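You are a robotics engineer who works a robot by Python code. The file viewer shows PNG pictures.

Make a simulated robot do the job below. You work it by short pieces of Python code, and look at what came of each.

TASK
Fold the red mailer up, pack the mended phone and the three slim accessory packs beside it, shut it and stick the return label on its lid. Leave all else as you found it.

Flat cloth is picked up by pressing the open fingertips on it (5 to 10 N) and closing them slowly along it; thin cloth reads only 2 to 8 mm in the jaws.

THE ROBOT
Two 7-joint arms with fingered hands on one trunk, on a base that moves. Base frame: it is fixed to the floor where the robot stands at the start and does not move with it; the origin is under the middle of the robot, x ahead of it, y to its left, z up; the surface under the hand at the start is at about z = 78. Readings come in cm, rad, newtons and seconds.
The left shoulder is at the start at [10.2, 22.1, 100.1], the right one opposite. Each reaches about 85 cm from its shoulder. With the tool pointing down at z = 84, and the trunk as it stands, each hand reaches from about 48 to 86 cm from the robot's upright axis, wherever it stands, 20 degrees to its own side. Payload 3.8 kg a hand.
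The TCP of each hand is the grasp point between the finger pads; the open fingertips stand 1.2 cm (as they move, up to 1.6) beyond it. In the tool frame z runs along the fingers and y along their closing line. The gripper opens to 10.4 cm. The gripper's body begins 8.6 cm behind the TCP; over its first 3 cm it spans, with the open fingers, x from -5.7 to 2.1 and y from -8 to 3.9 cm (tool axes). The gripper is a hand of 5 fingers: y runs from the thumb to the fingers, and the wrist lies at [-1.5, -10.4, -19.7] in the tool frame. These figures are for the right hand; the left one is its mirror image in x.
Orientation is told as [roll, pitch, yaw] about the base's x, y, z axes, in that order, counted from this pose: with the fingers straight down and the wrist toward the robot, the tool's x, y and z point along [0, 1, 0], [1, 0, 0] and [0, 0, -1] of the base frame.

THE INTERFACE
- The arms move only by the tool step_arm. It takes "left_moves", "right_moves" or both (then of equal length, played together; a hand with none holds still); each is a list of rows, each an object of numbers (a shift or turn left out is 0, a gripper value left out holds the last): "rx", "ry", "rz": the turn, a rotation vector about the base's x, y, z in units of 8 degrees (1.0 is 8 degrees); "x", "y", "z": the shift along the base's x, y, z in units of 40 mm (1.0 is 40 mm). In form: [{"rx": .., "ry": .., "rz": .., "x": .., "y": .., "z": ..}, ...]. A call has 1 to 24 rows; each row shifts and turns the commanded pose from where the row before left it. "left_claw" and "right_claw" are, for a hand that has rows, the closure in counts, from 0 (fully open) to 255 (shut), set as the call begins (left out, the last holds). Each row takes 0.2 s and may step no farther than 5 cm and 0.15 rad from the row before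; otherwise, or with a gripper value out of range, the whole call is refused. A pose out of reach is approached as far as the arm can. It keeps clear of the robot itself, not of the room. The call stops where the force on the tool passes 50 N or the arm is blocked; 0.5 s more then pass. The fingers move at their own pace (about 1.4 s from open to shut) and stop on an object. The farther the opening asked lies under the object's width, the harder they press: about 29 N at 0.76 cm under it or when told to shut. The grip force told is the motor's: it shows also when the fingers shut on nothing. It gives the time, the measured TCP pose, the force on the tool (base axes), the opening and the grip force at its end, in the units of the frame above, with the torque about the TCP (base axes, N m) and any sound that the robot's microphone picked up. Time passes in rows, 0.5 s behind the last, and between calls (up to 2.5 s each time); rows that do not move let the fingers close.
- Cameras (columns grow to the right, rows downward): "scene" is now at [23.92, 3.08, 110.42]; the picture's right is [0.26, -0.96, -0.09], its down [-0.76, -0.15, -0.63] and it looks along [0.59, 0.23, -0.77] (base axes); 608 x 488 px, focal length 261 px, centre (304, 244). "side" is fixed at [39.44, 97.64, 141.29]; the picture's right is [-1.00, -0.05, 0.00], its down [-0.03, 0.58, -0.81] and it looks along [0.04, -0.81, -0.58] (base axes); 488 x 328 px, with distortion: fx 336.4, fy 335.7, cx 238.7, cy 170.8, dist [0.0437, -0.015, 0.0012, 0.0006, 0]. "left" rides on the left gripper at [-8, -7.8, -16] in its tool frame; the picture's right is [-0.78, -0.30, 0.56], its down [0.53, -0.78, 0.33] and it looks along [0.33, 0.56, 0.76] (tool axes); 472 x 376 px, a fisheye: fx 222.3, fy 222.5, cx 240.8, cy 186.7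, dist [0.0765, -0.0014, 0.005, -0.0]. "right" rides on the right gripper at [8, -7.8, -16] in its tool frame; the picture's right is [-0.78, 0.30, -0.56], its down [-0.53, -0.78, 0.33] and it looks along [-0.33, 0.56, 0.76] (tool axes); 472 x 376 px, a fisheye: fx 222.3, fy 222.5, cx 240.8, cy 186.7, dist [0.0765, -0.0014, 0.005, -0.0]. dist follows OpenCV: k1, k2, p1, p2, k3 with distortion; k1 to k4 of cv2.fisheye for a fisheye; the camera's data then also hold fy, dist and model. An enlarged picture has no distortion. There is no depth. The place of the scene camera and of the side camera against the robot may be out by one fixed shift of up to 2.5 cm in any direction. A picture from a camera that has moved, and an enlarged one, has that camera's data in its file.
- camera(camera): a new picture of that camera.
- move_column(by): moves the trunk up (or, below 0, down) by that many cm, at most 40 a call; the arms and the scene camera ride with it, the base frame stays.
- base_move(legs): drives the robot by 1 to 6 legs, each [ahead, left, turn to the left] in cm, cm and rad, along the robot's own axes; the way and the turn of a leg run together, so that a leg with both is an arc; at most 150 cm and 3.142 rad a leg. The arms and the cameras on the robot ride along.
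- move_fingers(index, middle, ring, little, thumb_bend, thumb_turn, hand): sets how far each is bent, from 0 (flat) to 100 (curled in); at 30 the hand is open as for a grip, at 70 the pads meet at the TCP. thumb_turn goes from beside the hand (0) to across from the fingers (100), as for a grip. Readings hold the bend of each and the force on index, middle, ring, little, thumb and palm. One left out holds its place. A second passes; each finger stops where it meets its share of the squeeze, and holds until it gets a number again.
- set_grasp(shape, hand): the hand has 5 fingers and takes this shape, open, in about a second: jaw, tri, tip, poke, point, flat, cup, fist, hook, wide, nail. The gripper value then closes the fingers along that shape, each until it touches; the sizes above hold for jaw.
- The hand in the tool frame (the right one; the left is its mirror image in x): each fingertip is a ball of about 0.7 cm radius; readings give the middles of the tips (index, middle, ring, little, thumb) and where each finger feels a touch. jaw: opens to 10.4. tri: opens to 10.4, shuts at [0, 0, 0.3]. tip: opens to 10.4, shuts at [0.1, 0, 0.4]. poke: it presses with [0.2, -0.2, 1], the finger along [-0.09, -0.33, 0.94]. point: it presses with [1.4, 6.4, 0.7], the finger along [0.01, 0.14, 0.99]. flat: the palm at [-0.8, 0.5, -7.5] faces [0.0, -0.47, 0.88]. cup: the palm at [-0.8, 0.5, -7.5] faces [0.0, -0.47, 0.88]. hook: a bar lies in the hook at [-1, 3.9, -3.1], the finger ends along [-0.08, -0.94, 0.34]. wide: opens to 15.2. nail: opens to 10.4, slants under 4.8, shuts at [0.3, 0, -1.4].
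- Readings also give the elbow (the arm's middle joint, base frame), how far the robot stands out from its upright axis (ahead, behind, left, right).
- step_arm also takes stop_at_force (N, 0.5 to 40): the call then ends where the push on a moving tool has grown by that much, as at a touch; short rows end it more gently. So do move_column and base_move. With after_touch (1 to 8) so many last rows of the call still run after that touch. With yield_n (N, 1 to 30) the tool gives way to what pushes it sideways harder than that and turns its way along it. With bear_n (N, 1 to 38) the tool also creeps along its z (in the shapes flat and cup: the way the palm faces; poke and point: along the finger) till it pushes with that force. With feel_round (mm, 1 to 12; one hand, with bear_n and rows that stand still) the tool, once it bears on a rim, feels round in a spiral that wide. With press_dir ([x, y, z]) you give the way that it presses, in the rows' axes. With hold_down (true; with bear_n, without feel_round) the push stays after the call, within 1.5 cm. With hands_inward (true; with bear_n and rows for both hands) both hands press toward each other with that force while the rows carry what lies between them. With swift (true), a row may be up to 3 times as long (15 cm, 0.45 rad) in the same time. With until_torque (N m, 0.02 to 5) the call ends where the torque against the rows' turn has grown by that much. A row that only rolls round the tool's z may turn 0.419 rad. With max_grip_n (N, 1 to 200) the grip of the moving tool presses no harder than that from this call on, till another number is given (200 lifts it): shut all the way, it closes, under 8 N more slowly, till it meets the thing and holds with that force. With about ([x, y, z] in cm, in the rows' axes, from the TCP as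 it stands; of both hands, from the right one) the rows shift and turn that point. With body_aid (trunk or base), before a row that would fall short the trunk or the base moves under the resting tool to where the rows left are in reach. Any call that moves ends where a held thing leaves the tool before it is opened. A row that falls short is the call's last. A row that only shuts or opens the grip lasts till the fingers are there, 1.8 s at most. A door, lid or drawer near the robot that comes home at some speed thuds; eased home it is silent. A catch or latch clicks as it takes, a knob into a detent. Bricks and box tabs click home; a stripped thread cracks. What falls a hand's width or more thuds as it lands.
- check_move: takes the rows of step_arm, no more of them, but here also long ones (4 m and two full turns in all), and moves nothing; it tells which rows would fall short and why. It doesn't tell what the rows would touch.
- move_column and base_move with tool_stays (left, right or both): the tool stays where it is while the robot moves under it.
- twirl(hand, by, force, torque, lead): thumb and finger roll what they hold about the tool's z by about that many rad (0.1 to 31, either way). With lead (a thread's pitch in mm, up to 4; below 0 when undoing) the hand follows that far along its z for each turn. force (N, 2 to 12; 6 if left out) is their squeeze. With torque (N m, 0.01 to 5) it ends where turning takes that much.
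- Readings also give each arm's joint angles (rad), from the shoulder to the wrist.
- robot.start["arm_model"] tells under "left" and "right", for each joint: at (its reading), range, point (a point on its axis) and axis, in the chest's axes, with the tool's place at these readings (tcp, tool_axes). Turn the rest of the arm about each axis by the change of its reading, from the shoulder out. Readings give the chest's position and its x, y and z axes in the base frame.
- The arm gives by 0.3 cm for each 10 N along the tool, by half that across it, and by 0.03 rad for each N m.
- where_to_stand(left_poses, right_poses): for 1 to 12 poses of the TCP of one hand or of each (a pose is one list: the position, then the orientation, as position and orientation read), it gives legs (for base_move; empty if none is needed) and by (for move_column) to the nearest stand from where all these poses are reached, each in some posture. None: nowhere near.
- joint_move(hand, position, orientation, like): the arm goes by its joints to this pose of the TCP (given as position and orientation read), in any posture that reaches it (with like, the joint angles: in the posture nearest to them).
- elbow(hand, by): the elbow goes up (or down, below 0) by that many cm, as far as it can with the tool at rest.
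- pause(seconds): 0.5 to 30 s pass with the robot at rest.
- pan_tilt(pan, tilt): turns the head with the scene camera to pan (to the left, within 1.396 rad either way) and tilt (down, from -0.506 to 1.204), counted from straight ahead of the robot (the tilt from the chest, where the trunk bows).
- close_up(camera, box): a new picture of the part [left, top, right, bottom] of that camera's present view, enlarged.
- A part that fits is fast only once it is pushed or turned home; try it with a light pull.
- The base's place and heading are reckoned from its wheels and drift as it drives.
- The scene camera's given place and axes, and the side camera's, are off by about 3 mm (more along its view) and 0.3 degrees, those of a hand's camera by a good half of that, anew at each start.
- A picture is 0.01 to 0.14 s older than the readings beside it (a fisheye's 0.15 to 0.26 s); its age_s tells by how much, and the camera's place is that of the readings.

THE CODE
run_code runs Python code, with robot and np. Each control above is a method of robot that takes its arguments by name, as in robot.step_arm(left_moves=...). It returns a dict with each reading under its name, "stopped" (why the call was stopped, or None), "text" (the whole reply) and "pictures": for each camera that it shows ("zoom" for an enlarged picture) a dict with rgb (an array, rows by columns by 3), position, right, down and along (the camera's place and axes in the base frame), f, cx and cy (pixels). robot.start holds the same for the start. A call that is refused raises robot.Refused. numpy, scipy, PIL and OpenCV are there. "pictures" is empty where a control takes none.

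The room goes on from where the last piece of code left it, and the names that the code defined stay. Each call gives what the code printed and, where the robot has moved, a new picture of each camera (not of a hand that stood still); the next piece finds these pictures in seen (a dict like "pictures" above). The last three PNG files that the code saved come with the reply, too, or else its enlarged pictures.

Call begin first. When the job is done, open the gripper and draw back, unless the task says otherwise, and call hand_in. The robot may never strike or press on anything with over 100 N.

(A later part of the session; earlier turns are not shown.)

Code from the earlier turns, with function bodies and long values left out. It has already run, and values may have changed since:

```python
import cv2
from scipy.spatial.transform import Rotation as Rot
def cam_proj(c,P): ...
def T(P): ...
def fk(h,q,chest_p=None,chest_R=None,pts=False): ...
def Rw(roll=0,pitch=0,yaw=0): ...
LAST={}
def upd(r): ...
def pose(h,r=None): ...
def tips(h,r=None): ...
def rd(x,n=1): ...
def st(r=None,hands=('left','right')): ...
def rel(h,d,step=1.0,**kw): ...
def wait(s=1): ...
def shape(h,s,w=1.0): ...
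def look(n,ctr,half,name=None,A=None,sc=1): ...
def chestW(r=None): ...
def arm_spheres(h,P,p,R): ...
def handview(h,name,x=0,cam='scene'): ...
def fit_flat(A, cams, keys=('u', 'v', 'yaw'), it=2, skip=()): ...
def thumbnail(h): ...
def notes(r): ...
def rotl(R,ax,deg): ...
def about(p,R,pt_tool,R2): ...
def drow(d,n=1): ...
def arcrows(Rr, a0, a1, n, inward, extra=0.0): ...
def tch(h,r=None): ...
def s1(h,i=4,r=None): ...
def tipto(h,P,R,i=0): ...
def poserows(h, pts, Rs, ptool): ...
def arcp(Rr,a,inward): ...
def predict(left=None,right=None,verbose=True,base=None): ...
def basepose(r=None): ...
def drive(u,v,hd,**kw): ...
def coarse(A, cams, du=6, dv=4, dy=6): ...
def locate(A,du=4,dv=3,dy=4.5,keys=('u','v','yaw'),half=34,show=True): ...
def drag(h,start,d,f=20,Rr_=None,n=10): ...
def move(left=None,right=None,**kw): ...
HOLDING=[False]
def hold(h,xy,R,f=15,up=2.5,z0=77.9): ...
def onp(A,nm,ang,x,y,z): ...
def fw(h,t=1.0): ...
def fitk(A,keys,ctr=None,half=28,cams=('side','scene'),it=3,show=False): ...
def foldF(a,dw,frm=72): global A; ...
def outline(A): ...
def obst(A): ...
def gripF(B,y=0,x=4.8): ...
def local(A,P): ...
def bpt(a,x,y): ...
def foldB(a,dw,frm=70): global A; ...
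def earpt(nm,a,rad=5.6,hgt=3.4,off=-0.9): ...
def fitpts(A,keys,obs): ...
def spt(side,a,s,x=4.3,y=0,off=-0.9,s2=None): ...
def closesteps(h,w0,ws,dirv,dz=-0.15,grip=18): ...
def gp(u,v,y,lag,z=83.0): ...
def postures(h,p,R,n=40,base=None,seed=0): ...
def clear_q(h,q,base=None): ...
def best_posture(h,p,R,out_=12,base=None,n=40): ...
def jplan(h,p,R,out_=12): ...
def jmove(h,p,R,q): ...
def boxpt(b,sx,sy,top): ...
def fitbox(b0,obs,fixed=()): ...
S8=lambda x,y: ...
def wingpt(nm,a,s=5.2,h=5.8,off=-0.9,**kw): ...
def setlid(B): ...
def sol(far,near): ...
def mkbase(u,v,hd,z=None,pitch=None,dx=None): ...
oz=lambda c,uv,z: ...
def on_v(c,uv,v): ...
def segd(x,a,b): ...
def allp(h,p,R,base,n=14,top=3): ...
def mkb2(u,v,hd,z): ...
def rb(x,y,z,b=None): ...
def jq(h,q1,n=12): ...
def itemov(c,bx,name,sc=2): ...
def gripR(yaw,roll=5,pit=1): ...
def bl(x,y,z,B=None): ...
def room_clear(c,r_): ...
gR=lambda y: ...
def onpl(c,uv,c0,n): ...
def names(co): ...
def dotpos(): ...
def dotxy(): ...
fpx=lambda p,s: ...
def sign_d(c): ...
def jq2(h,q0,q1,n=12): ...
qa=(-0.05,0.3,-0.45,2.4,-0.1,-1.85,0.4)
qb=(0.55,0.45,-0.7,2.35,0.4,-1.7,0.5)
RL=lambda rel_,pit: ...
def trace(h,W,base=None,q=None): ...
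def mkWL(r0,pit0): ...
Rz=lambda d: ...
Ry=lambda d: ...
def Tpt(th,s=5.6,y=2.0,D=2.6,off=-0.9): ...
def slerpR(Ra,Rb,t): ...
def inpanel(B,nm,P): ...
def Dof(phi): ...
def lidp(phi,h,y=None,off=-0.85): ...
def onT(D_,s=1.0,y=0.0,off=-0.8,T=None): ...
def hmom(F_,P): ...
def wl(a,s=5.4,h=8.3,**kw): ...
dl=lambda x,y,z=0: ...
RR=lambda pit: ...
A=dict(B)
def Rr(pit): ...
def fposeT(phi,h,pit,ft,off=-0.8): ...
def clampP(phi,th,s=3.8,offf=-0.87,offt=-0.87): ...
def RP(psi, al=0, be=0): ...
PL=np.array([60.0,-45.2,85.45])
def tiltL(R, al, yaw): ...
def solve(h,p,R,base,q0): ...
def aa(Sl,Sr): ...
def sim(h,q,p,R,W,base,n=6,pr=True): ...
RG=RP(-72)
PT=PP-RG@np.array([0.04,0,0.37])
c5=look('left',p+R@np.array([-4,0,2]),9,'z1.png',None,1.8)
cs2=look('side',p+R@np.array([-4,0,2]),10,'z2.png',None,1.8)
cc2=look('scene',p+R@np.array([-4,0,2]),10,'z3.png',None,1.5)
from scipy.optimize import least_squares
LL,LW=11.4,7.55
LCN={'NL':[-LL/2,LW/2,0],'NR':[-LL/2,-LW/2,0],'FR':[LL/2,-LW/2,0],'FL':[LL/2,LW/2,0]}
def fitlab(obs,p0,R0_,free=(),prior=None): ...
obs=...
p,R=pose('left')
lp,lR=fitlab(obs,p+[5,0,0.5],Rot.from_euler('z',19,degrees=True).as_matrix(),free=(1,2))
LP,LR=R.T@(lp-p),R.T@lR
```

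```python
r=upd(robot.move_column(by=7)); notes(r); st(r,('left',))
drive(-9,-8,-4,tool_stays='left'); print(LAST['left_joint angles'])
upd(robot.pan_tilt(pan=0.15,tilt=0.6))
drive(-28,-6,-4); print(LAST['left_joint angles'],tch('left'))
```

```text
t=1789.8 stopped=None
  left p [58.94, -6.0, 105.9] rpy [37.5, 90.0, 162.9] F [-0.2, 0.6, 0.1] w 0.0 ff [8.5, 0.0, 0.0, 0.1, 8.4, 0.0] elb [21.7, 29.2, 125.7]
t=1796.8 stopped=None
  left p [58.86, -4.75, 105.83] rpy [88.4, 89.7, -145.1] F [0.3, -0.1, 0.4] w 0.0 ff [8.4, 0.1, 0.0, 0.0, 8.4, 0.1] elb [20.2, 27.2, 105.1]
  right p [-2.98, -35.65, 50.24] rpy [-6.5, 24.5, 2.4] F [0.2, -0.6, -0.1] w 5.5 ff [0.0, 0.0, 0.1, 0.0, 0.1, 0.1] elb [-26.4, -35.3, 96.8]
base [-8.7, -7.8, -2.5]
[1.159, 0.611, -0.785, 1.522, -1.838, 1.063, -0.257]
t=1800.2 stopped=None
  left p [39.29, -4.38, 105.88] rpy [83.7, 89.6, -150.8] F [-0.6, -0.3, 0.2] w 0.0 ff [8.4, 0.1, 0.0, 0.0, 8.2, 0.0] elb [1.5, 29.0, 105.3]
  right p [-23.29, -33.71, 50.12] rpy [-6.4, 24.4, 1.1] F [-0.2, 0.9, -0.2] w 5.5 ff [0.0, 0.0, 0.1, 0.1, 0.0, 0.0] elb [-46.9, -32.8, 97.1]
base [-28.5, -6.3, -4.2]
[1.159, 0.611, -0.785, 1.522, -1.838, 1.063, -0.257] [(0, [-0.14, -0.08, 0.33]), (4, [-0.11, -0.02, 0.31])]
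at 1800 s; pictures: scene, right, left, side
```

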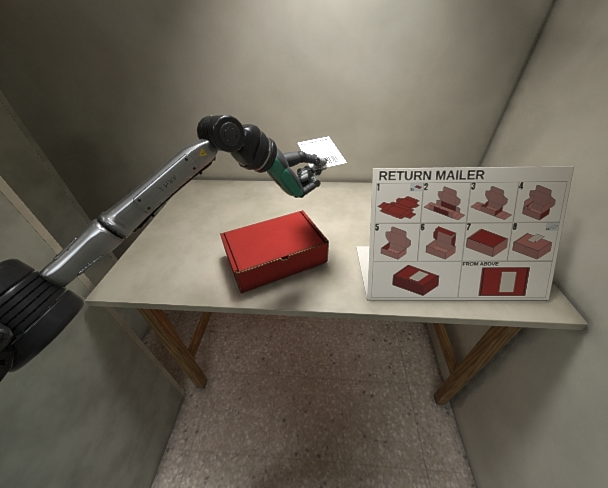

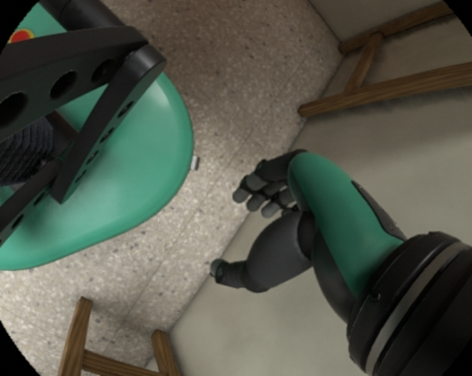

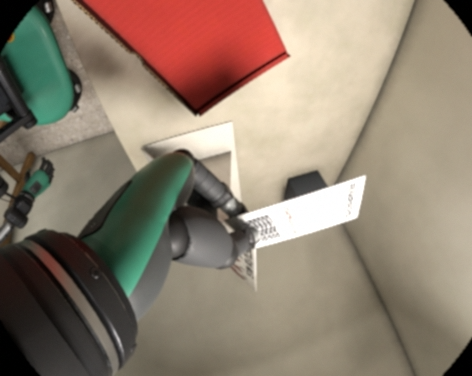

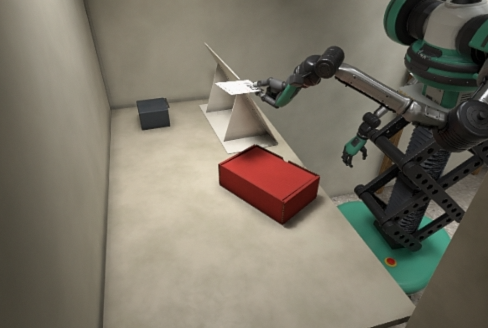

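```python
move(left=(np.array([33,6,103.]),RP(-45)),step=1.5,rstep=0.05); print(LAST['left_joint angles'])
for q in (qa,qb,(1.5,0.2,-1.45,2.0,0.9,-1.35,0.9)):
    p,R=jq('right',q)
    if q[0]>1: break
    jmove('right',p,R,q)
shape('right','poke',2.0); print(LAST['right_fingertips'])
def labpose(al,dz=0.0,dx=0.0,dy=0.0,B=None,dyaw=0):
    # hand pose so that the label's far edge lies on the lid at its target, tilted by al
    B=B or A
    Rl=Rot.from_euler('ZY',[B['yaw']+dyaw,al],degrees=True).as_matrix()
    far=bl(5.8+dx,-1.9+dy,ZL+dz,B); c=far-Rl@np.array([LL/2,0,0])
    R=Rl@LR.T; return (c-R@LP,R)
ZL=86.1
for al in (18,21,24):
    p,R=labpose(al)
    print(al,rd(local(A,p)),[rd(local(A,p+R@np.array(x)),1) for x in ([-1.3,4.1,-8.3],[-1.0,3.7,-3.5],[1.1,4.1,-4],[-8,-7.8,-16],[1.5,-10.4,-19.7])])
```

```text
t=1802.4 stopped=None
  left p [32.79, 6.03, 103.11] rpy [-124.3, 89.7, 10.2] F [0.4, -0.4, -0.6] w 0.0 ff [7.8, 0.0, 0.1, 0.1, 8.0, 0.0] elb [-7.7, 38.6, 105.5]
[0.867, 1.019, -0.661, 1.93, -1.854, 0.922, -0.058]
 min {'part': 62.7, 'wall': 76.2, 'table': 15.2, 'sign': 18.4, 'rwall': 19.4, 'prn': 53.2, 'lid': 34.0, 'tray': 39.0}
 path [[-23.0, -34.0, 50.0], [-12.0, -30.0, 55.0], [-4.0, -27.0, 63.0], [1.0, -24.0, 71.0], [2.0, -23.0, 80.0]]  elb [[-47.0, -33.0, 97.0], [-43.0, -34.0, 93.0], [-38.0, -34.0, 90.0], [-33.0, -35.0, 89.0], [-28.0, -36.0, 88.0]]
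t=1804.4 stopped=None
  right p [2.13, -22.81, 79.99] rpy [-8.8, 16.6, -3.1] F [0.4, 1.1, -0.3] w 5.5 ff [0.0, 0.1, 0.0, 0.0, 0.0, 0.1] elb [-28.2, -35.4, 87.8]
  q [-0.052, 0.293, -0.442, 2.398, -0.101, -1.848, 0.391]
 min {'part': 58.4, 'wall': 68.9, 'table': 16.5, 'sign': 19.0, 'rwall': 14.7, 'prn': 50.9, 'lid': 27.4, 'tray': 38.9}
 path [[2.0, -23.0, 80.0], [6.0, -20.0, 83.0], [8.0, -17.0, 86.0], [10.0, -15.0, 89.0], [11.0, -12.0, 91.0]]  elb [[-28.0, -36.0, 88.0], [-24.0, -37.0, 88.0], [-20.0, -38.0, 89.0], [-16.0, -39.0, 90.0], [-13.0, -41.0, 92.0]]
t=1806.1 stopped=None
  right p [11.0, -12.6, 91.48] rpy [-1.8, -0.6, 23.5] F [0.3, -0.3, -0.4] w 5.5 ff [0.0, 0.0, 0.0, 0.1, 0.0, 0.1] elb [-12.9, -40.3, 92.2]
  q [0.541, 0.447, -0.693, 2.351, 0.393, -1.698, 0.489]
 min {'part': 42.6, 'wall': 68.5, 'table': 21.6, 'sign': 19.7, 'rwall': 14.8, 'prn': 51.8, 'lid': 23.9, 'tray': 35.9}
 path [[11.0, -13.0, 91.0], [11.0, -5.0, 94.0], [10.0, 1.0, 96.0], [9.0, 5.0, 96.0], [8.0, 7.0, 96.0]]  elb [[-13.0, -40.0, 92.0], [-7.0, -39.0, 95.0], [-3.0, -37.0, 99.0], [1.0, -35.0, 105.0], [3.0, -34.0, 111.0]]
[[0.2, 0.12, 0.3], [-0.9, -0.34, -4.59], [-2.54, -0.71, -5.49], [-3.63, -0.8, -6.14], [0.65, -0.28, -4.08]]
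18 [-4.2, -0.6, 11.0] [[-6.8, 7.9, 8.2], [-5.8, 3.2, 7.9], [-7.9, 3.1, 8.5], [2.6, 16.4, 17.5], [-5.4, 17.2, 24.4]]
21 [-4.1, -0.6, 11.5] [[-6.7, 7.9, 8.9], [-5.8, 3.2, 8.5], [-7.8, 3.1, 9.2], [3.1, 16.4, 17.7], [-4.5, 17.2, 25.0]]
24 [-3.9, -0.6, 12.0] [[-6.7, 7.9, 9.6], [-5.7, 3.2, 9.1], [-7.8, 3.1, 9.9], [3.6, 16.4, 17.8], [-3.6, 17.2, 25.5]]
at 1810 s; pictures: scene, right, left, side
```

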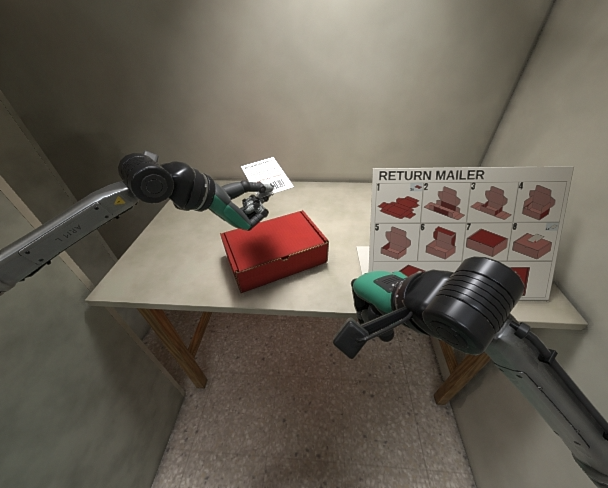

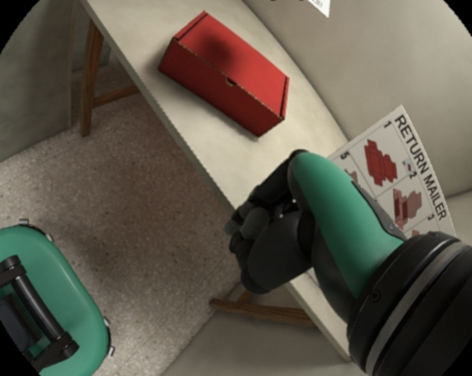

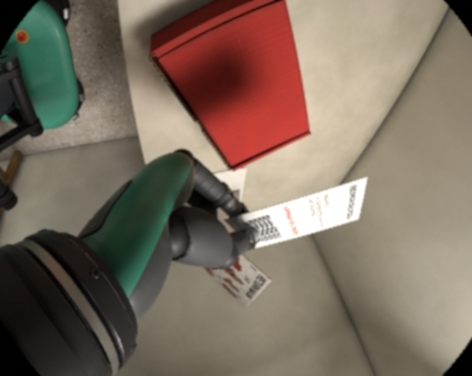

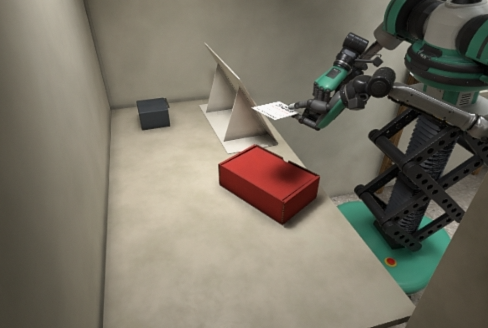

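```python
drive(-22,-4,10,tool_stays='left'); print(LAST['left_joint angles'],LAST['right_joint angles'])
upd(robot.pan_tilt(pan=0.0,tilt=0.62))
B=fitk(dict(A),['u','v','yaw'],bl(0,0,84),18,cams=('scene',),it=4,show=True)
B2=fitk(dict(A),['u','v','yaw'],bl(0,0,84),18,cams=('side',),it=4)
B3=fitk(dict(A),['u','v','yaw'],bl(0,0,84),18,cams=('left',),it=4)
B4=fitk(dict(A),['u','v','yaw'],bl(0,0,84),18,cams=('right',),it=4)
base=chestW()
RPk=Rw(0,0,A['yaw']+32)
pk=lambda x,y,z,R=None: tipto('right',bl(x,y,z),RPk if R is None else R)
for w in (pk(5.1,-1.9,87.3),pk(3,-8,97),pk(-8,-10,99)):
    q,e,P,mn,S=solve('right',w[0],w[1],base,[1.55,0.3,-1.55,1.2,1.5,-0.9,0]); print(rd(w[0]),round(e,3),rd(q,2),rd(P[3]),{k:round(float(v),1) for k,v in mn.items() if v<12})
p,R=pose('left'); sim('left',np.array(LAST['left_joint angles']),p,R,[labpose(19.5,6),labpose(19.5)],base);
```

```text
t=1814.1 stopped=None
  left p [32.9, 6.24, 103.01] rpy [-123.9, 90.0, 11.1] F [0.9, -0.4, -0.3] w 0.0 ff [8.1, 0.0, 0.0, 0.0, 8.0, 0.1] elb [-5.9, 39.4, 102.2]
  right p [17.92, -0.16, 91.36] rpy [-1.6, -0.6, 37.7] F [0.6, -0.0, 0.1] w 0.0 ff [0.0, 0.1, 0.0, 0.0, 0.1, 0.0] elb [1.3, -33.1, 92.3]
base [-21.8, -3.6, 10.3]
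[0.977, 0.71, -0.822, 1.977, -2.009, 1.033, 0.016] [0.541, 0.447, -0.691, 2.351, 0.393, -1.698, 0.489]
fit 115 rms 2.11 {'u': 39.47, 'v': 7.45, 'yaw': 29.91}
fit 199 rms 2.71 {'u': 39.39, 'v': 7.79, 'yaw': 29.11}
fit 247 rms 2.69 {'u': 39.5, 'v': 7.39, 'yaw': 29.1}
fit 114 rms 1.92 {'u': 38.24, 'v': 7.94, 'yaw': 30.97}
[44.8, 8.4, 87.6] 0.0 [1.5, 0.17, -1.46, 0.74, 1.64, -0.87, -0.43] [15.3, -21.5, 110.9] {'sign': 6.9, 'lid': 7.8}
[46.0, 2.1, 97.3] 0.0 [1.64, 0.37, -1.42, 0.91, 1.7, -1.04, -0.42] [15.8, -27.2, 115.1] {'sign': 8.5}
[37.4, -5.1, 99.3] 0.001 [1.66, 0.81, -1.44, 1.56, 1.64, -1.03, -0.17] [11.9, -39.4, 115.9] {'sign': 6.0}
[36.0, 5.2, 95.5] e0.00 elb [-2.0, 35.0, 101.0] wr [26.0, 20.0, 109.0] [1.0, 0.5, -0.8, 1.6, -1.7, 1.2, -0.0] {'part': 6.8, 'lid': 7.8}
[36.0, 5.2, 89.5] e0.00 elb [-3.0, 34.0, 99.0] wr [26.0, 20.0, 103.0] [0.9, 0.5, -0.9, 1.5, -1.7, 1.1, -0.1] {'lid': 1.8}
at 1815 s; pictures: scene, right, left, side, z1.png
```

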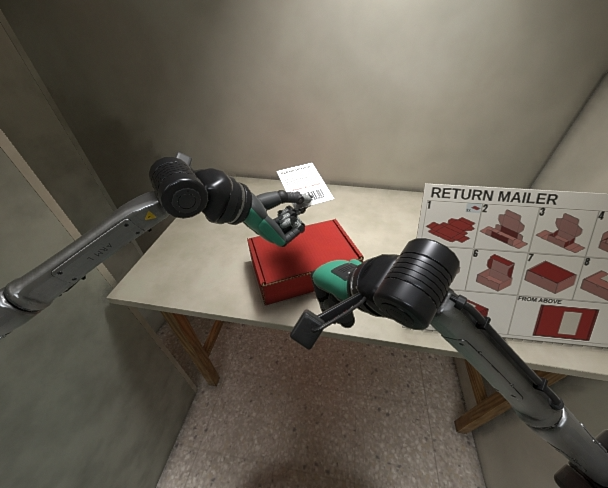

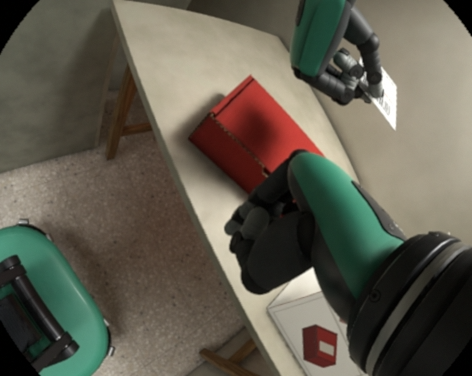

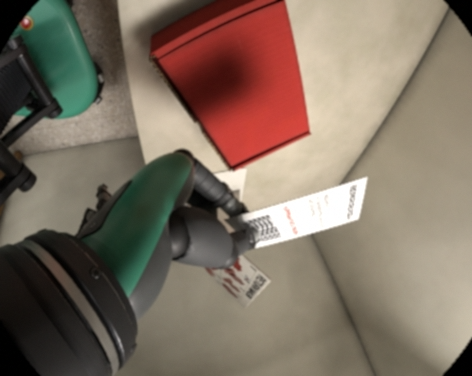

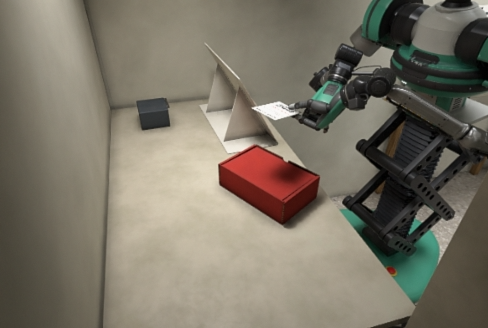

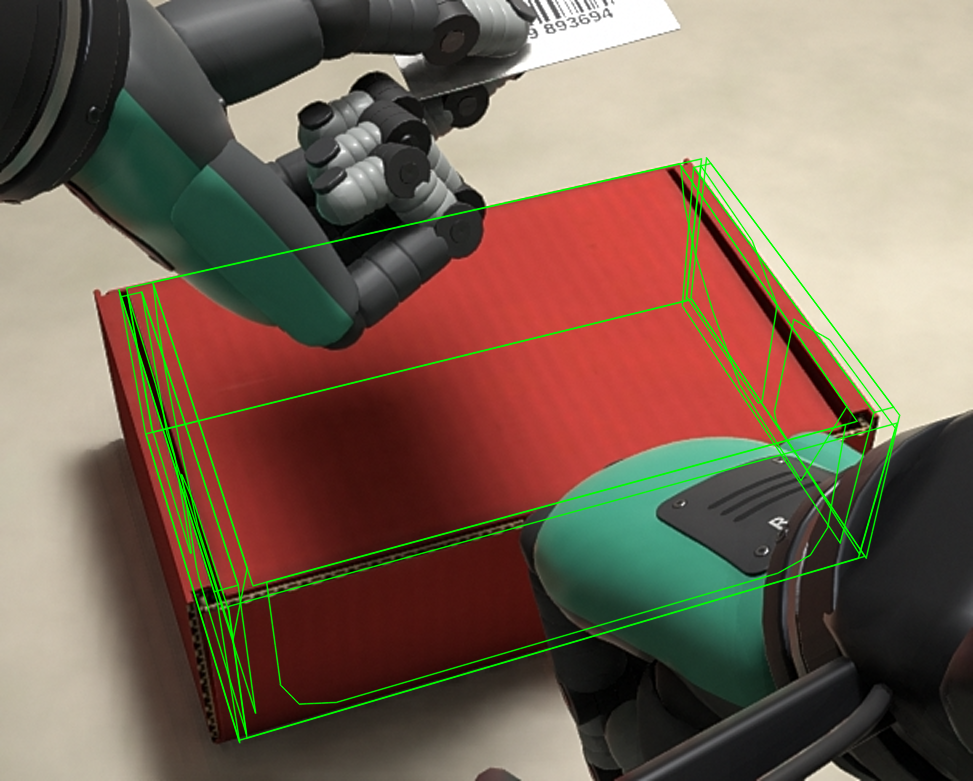

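```python
base=chestW()
w=(np.array([24,-9,100.]),RPk)
q,e,P,mn,S=solve('right',w[0],w[1],base,[1.6,0.9,-1.45,1.9,1.6,-1.1,0]); print(round(e,3),rd(q,2),rd(P[3]),{k:round(float(v),1) for k,v in mn.items() if v<12})
ql=np.array(LAST['left_joint angles']); pl,Rl_,Pl,_=fk('left',ql,*base,True); Sl=arm_spheres('left',Pl,pl,Rl_)
q0=np.array(LAST['right_joint angles']); d=[]
for t in np.linspace(0,1,9):
    pp,RR_,PP_,_=fk('right',q0+(q-q0)*t,*base,True); d.append(round(aa(Sl,arm_spheres('right',PP_,pp,RR_)),1))
print(d); p,R=jq('right',q)
if min(d)>4: 
    jmove('right',p,R,q)
    drive(-18.8,-3.3,10.5,tool_stays='both')
    print(LAST['left_joint angles'],LAST['right_joint angles'])
```

```text
0.001 [1.63, 1.18, -1.4, 2.17, 1.56, -1.04, 0.1] [4.8, -47.7, 116.0] {'rwall': 7.5}
[np.float64(6.2), np.float64(5.4), np.float64(5.2), np.float64(5.4), np.float64(6.0), np.float64(7.1), np.float64(8.7), np.float64(11.1), np.float64(14.0)]
 min {'part': 48.7, 'wall': 54.6, 'table': 17.3, 'sign': 12.7, 'rwall': 7.5, 'prn': 45.7, 'lid': 18.0, 'tray': 29.9}
 path [[18.0, -0.0, 92.0], [18.0, 0.0, 92.0], [20.0, -2.0, 93.0], [22.0, -5.0, 96.0], [24.0, -9.0, 100.0]]  elb [[1.0, -33.0, 92.0], [6.0, -37.0, 98.0], [9.0, -40.0, 105.0], [8.0, -44.0, 111.0], [5.0, -48.0, 116.0]]
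t=1817.8 stopped=None
  right p [24.07, -9.11, 99.85] rpy [-0.2, 0.2, 61.7] F [-0.3, 0.5, -0.6] w 0.0 ff [0.1, 0.1, 0.0, 0.1, 0.0, 0.0] elb [4.9, -47.4, 115.1]
  q [1.557, 1.171, -1.319, 2.162, 1.534, -1.065, 0.098]
t=1819.2 stopped=None
  left p [32.81, 6.29, 103.16] rpy [-125.8, 89.9, 9.2] F [-0.0, -0.7, -0.8] w 0.0 ff [7.6, 0.0, 0.1, 0.0, 7.7, 0.0] elb [-4.6, 41.1, 102.3]
  right p [23.88, -9.09, 99.94] rpy [0.2, -0.1, 61.8] F [0.7, -0.5, 0.0] w 0.0 ff [0.0, 0.0, 0.1, 0.0, 0.0, 0.0] elb [6.5, -48.4, 115.5]
base [-18.8, -3.3, 10.2]
[0.925, 0.773, -0.812, 2.096, -2.039, 1.03, 0.082] [1.545, 1.239, -1.306, 2.279, 1.522, -1.054, 0.157]
at 1819 s; pictures: scene, right, side
```

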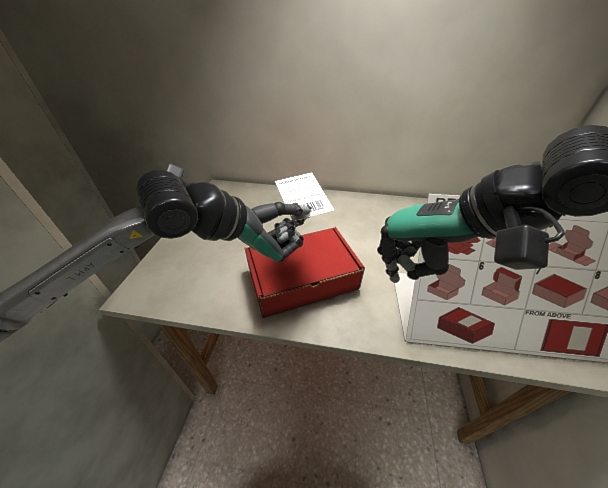

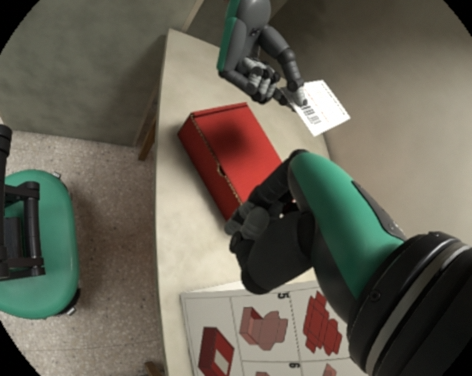

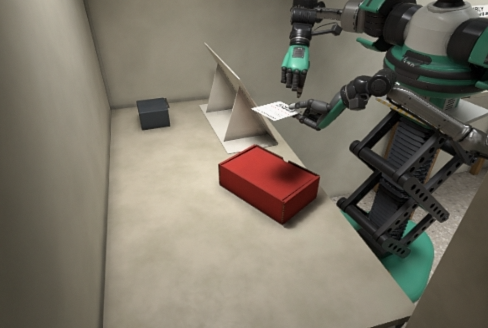

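```python
A.update(u=39.05,v=8.15,yaw=29.9); setlid(A)
move(left=[labpose(10,8),labpose(19.5,4)],step=1.2,rstep=0.05); wait(0.6)
print(LAST['left_joint angles'],tch('left'))
cc=look('scene',bl(0,0,86),16,'z1.png',None,1.8)
cs=look('side',bl(0,0,86),17,'z2.png',None,2.2)
cl=look('left',bl(2,-2,88),12,'z3.png',None,2.0)
```

```text
t=1821.7 stopped=None
  left p [35.81, 5.55, 93.34] rpy [67.3, 62.4, -157.5] F [0.4, 0.9, 0.2] w 0.0 ff [8.0, 0.0, 0.1, 0.0, 8.1, 0.0] elb [-1.6, 37.0, 100.4]
[0.923, 0.595, -0.843, 1.695, -1.712, 1.136, -0.005] [(0, [-0.1, -0.15, 0.29]), (4, [-0.12, -0.06, 0.32])]
at 1822 s; pictures: scene, left, side, z1.png, z2.png, z3.png
```

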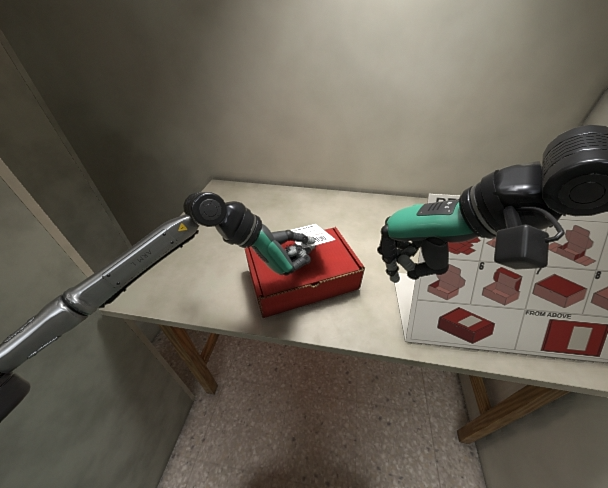

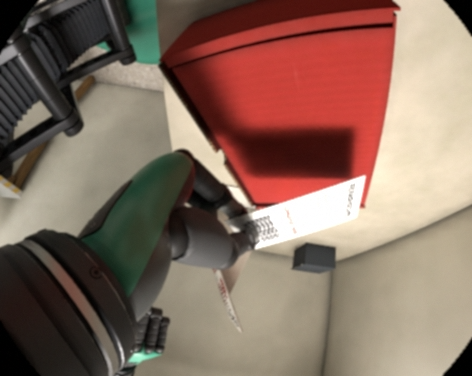

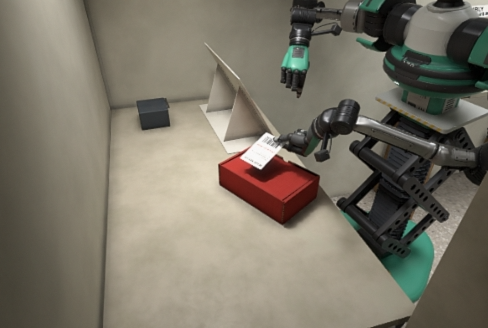

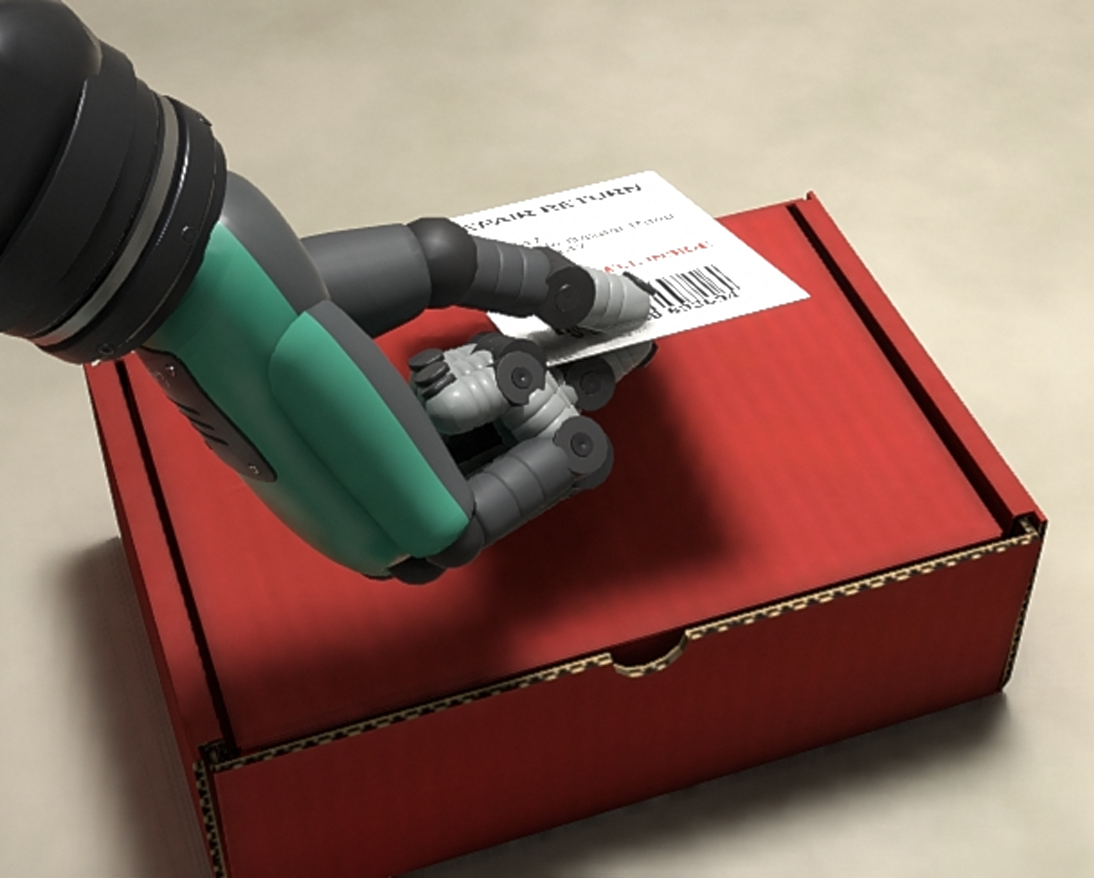

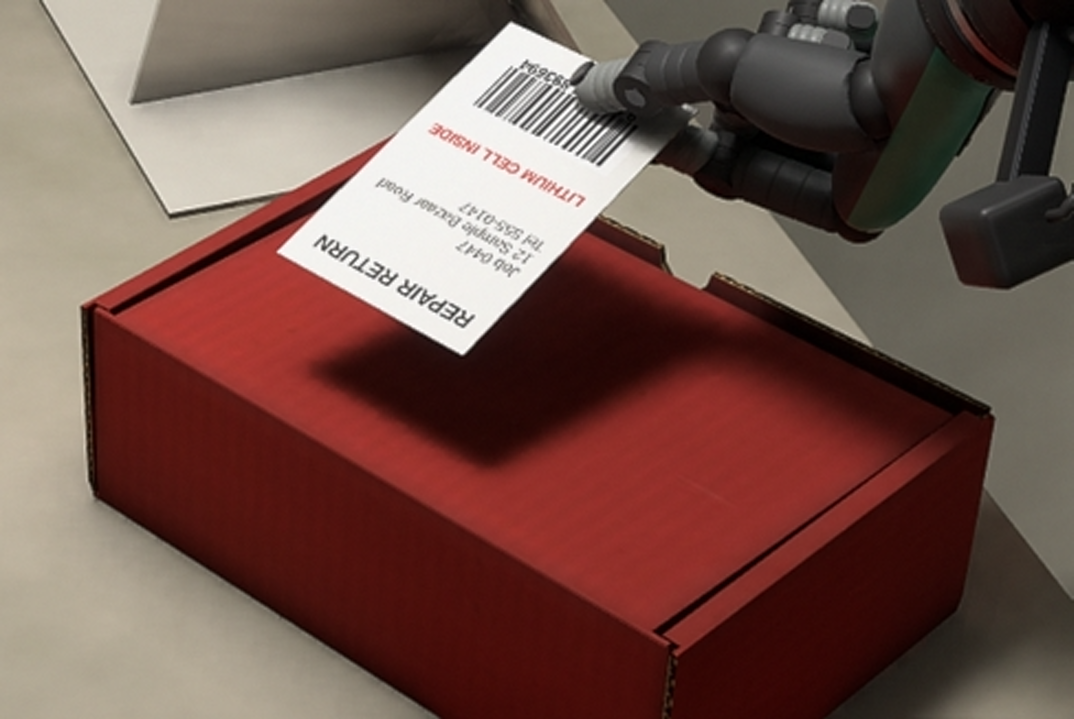

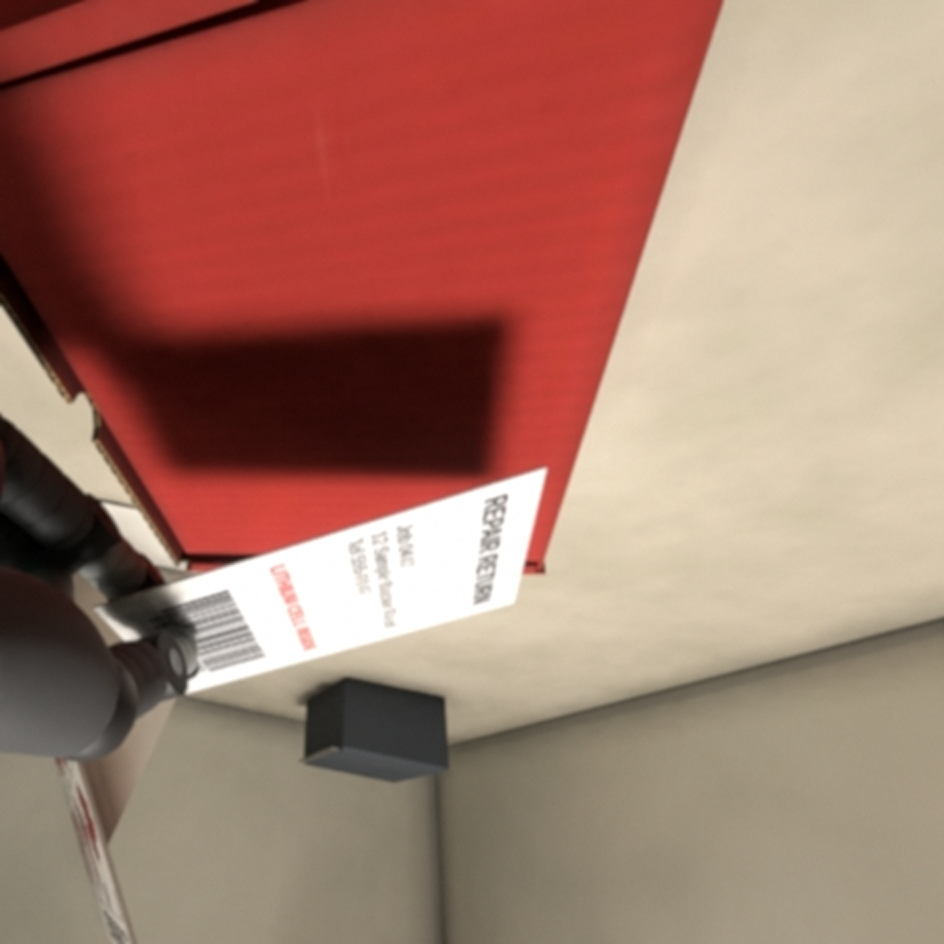

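```python
BP={'BR':[7.87,-12.3,86.1],'FR':[-7.87,-12.3,86.1],'FL':[-7.87,12.3,86.1],'BL':[7.87,12.3,86.1],'FRb':[-7.87,-12.3,78.15],'BRb':[7.87,-12.3,78.15]}
def joint(obs,lp0,lR0,free,B0=None):
    B0=B0 or A
    def f(x):
        Bq=dict(B0,u=x[6],v=x[7],yaw=x[8]); R=Rot.from_rotvec(x[3:6]).as_matrix()@lR0; e=[]
        for j,(c,sc,dl_,db) in enumerate(obs):
            off=x[9+3*free.index(j):12+3*free.index(j)] if j in free else 0
            for k,uv in dl_.items(): e+=list(cam_proj(c,x[:3]+off+R@np.array(LCN[k]))[0]-fpx(uv,sc))
            for k,uv in db.items(): e+=list(0.6*(cam_proj(c,bl(*BP[k],Bq)+off)[0]-fpx(uv,sc)))
        e+=list(x[9:]*2)
        return np.array(e)
    s=least_squares(f,np.r_[lp0,0,0,0,B0['u'],B0['v'],B0['yaw'],np.zeros(3*len(free))]); x=s.x
    print('res',rd(s.fun,1),'off',rd(x[9:],2),'box',rd(x[6:9],2))
    Bq=dict(B0,u=x[6],v=x[7],yaw=x[8]); R=Rot.from_rotvec(x[3:6]).as_matrix()@lR0
    print('label ctr',rd(local(Bq,x[:3]),2),'rpy',rd(Rot.from_matrix(R).as_euler('xyz',degrees=True)-[0,0,x[8]],1),{k:rd(local(Bq,x[:3]+R@np.array(v)),2) for k,v in LCN.items()})
    return x[:3],R,Bq
obs=[(cc,1.8,dict(FR=(654,170),NR=(810,296)),dict(BR=(812,192),FR=(1047,519),FL=(199,746),BL=(84,364),FRb=(1003,690))),
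     (cs,2.2,dict(NR=(511,21),FR=(277,252),FL=(463,355),NL=(697,110)),dict(BR=(81,306),BL=(678,650),FL=(994,419),BRb=(92,495))),
     (cl,2.0,dict(NL=(94,607),FL=(547,467),FR=(514,603)),dict(BR=(545,573)))]
p,R=pose('left')
lp,lR,Bq=joint(obs,p+R@LP,R@LR,free=[0,1])
print(rd(LP,2),rd(R.T@(lp-p),2))
```

```text
res [0.1, 0.1, -0.4, 0.0, 0.8, -0.3, -0.8, -0.7, -0.8, 2.6, 1.4, -2.2, 0.4, -0.2, -0.6, 0.0, 0.4, -0.3, -0.0, -0.3, 0.1, -0.3, 0.1, -0.1, 0.7, 1.6, -0.1, -0.9, -0.8, 0.6, 0.3, -0.3, -0.1, -0.0, 0.0, -0.0, -0.4, 0.3, 0.8, 0.5, -1.0, -0.4, -1.0, -0.8] off [0.38, 0.27, -0.5, -0.22, -0.5, -0.4] box [39.37, 8.03, 29.66]
label ctr [0.31, -1.74, 13.95] rpy [-1.3, 19.5, 0.1] {'NL': [-5.09, 2.03, 15.77], 'NR': [-5.03, -5.51, 15.93], 'FR': [5.72, -5.5, 12.13], 'FL': [5.65, 2.04, 11.96]}
[-4.23, -0.87, 2.48] [-4.11, -1.19, 2.53]
at 1822 s; pictures: none, as the robot has not moved
```

```python
A.update(u=Bq['u'],v=Bq['v'],yaw=Bq['yaw']); setlid(A)
LP,LR=R.T@(lp-p),R.T@lR
move(left=labpose(20,1.0),step=0.8,rstep=0.05)
r=move(left=labpose(20,0.1),step=0.2,rstep=0.05,stop_at_force=2); wait(0.6)
print(tch('left'))
cc=look('scene',bl(0,0,86),16,'z1.png',None,1.8)
cs=look('side',bl(0,0,86),17,'z2.png',None,2.2)
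cl=look('left',bl(0,-1,87),12,'z3.png',None,2.0)
RPk=Rw(0,0,A['yaw']+32)
Wr=[pk(-6,-10,99),pk(4,-7,96),pk(5.1,-1.9,90)]
predict(right=Wr+[pk(5.1,-1.9,87.2)])
```

```text
t=1823.5 stopped=None
  left p [36.07, 5.53, 90.45] rpy [64.8, 61.5, -160.3] F [0.6, 0.5, 0.5] w 0.0 ff [8.1, 0.0, 0.1, 0.0, 8.1, 0.0] elb [-2.0, 36.5, 99.3]
t=1825.0 stopped=None
  left p [36.08, 5.57, 89.37] rpy [64.8, 61.5, -160.2] F [-0.2, 0.3, 0.0] w 0.08 ff [8.4, 0.0, 0.0, 0.0, 8.3, 0.0] elb [-2.0, 36.3, 99.4]
[(0, [-0.16, -0.09, 0.27]), (4, [-0.11, -0.1, 0.32])]
 pred right err 0.000 q [1.45, 0.29, -1.42, 1.0, 1.48, -0.88, -0.25] elb [18.3, -24.7, 109.9] {'sign': 5.7, 'rwall': 8.1, 'lid': 7.8}
 pred arm-arm 5.3
at 1826 s; pictures: scene, left, side, z1.png, z2.png, z3.png
```

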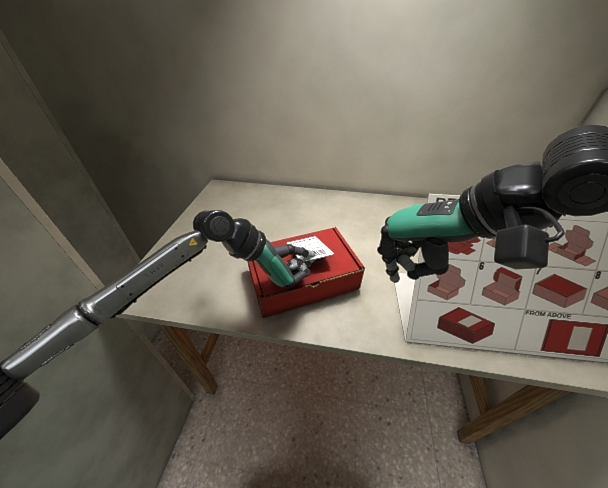

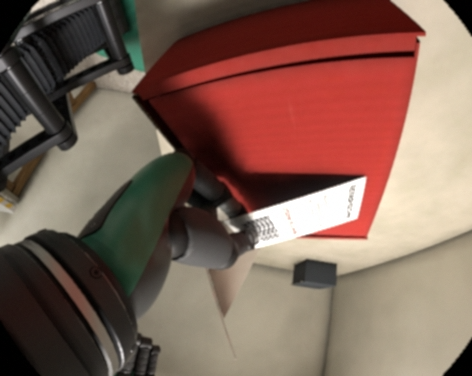

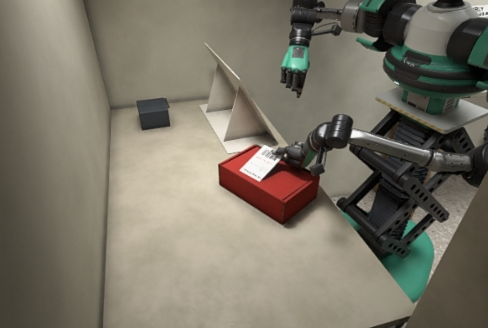

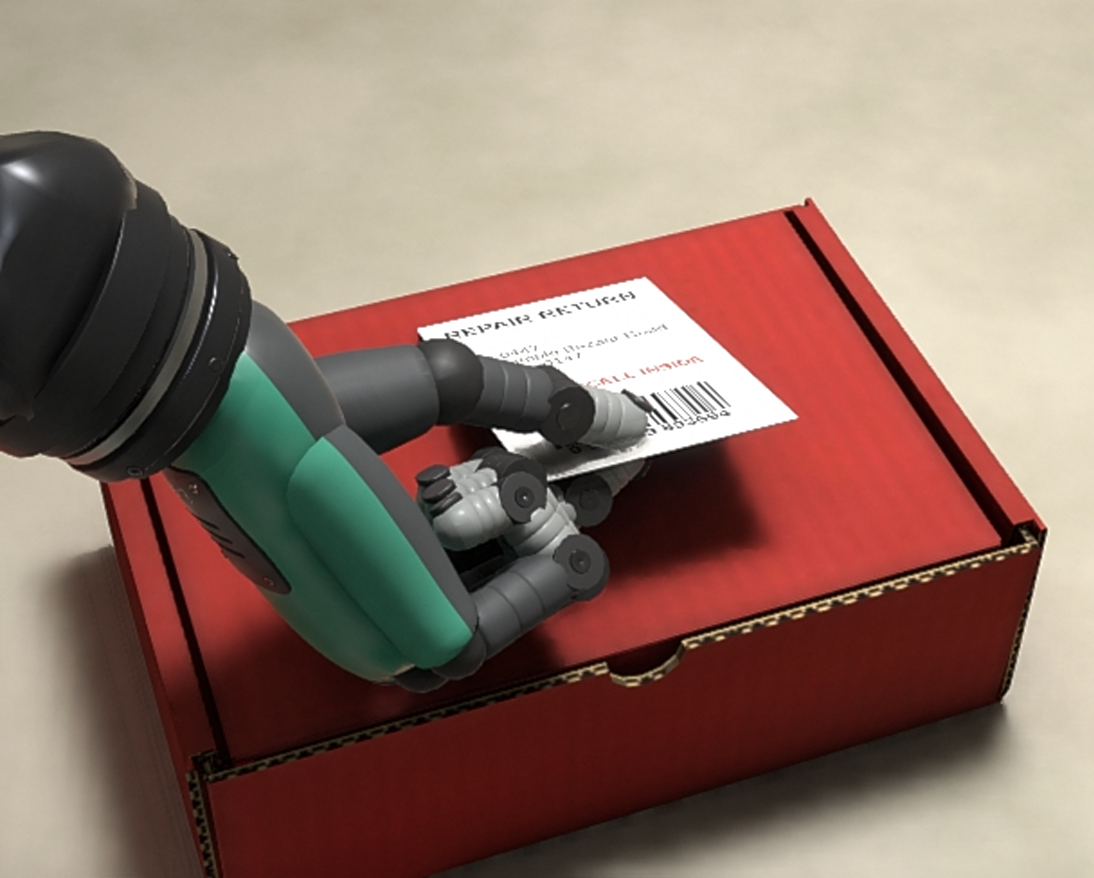

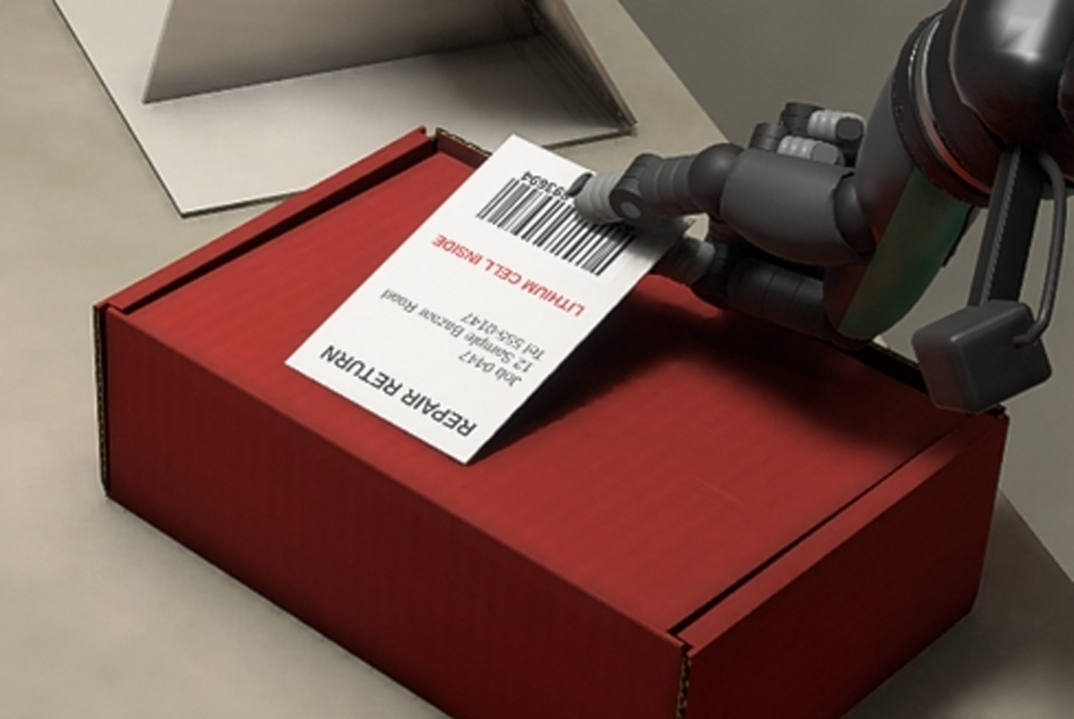

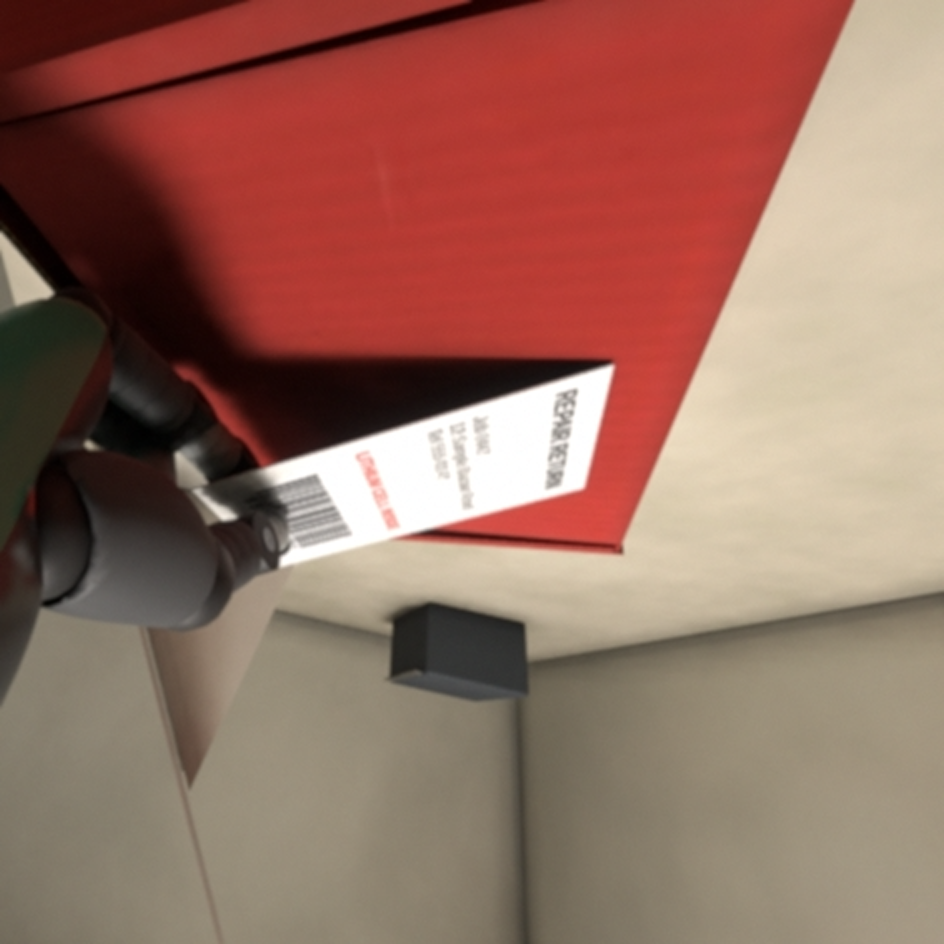

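```python
Hs=cv2.getPerspectiveTransform(np.float32([(94,306),(693,651),(1007,419),(423,126)]),np.float32([(7.87,-12.3),(7.87,12.3),(-7.87,12.3),(-7.87,-12.3)]))
print(cv2.perspectiveTransform(np.float32([[(285,363),(466,464)]]),Hs))
Hc=cv2.getPerspectiveTransform(np.float32([(808,198),(1048,528),(187,753),(75,373)]),np.float32([(7.87,-12.3),(-7.87,-12.3),(-7.87,12.3),(7.87,12.3)]))
print(cv2.perspectiveTransform(np.float32([[(644,278),(417,328)]]),Hc))
move(right=Wr,step=2)
move(right=pk(5.1,-1.9,88.0),step=0.6); wait(0.6)
print(rd(local(A,tips('right')[0]),2),LAST['right_joint angles'])
cs=look('side',bl(3,-2,87),9,'z1.png',None,1.8)
cl=look('left',bl(3,-2,87),7,'z2.png',None,1.6)
cr=look('right',bl(3,-2,87),9,'z3.png',None,1.6)
for c,s in ((cs,1.8),(cl,1.6),(cr,1.6)): print(rd(cam_proj(c,tips('right')[0])[0]*s),rd(cam_proj(c,bl(5.8,1.87,86.15))[0]*s),rd(cam_proj(c,bl(5.8,-5.67,86.15))[0]*s))
```

```text
[[[ 5.832391  -5.760367 ]
  [ 5.78447    1.8184427]]]
[[[ 5.965284  -5.8721194]
  [ 6.1788554  1.5996761]]]
t=1829.6 stopped=None
  right p [44.63, 8.66, 90.25] rpy [0.2, 0.0, 61.8] F [0.8, 0.7, -0.1] w 0.0 ff [0.0, 0.0, 0.1, 0.0, 0.0, 0.0] elb [18.6, -25.4, 110.8]
t=1830.8 stopped=None
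  right p [44.96, 8.71, 88.27] rpy [-0.2, -0.2, 61.4] F [0.1, 0.9, -0.3] w 0.0 ff [0.1, 0.0, 0.1, 0.0, 0.0, 0.0] elb [18.2, -24.7, 110.0]
[5.19, -1.94, 9.73] [1.452, 0.288, -1.398, 1.007, 1.461, -0.899, -0.243]
[369.6, 304.6] [487.2, 469.5] [216.6, 315.2]
[441.3, 404.7] [494.8, 216.6] [447.7, 397.2]
[479.9, 287.5] [401.6, 184.6] [521.5, 391.8]
at 1831 s; pictures: scene, right, side, z1.png, z2.png, z3.png
```

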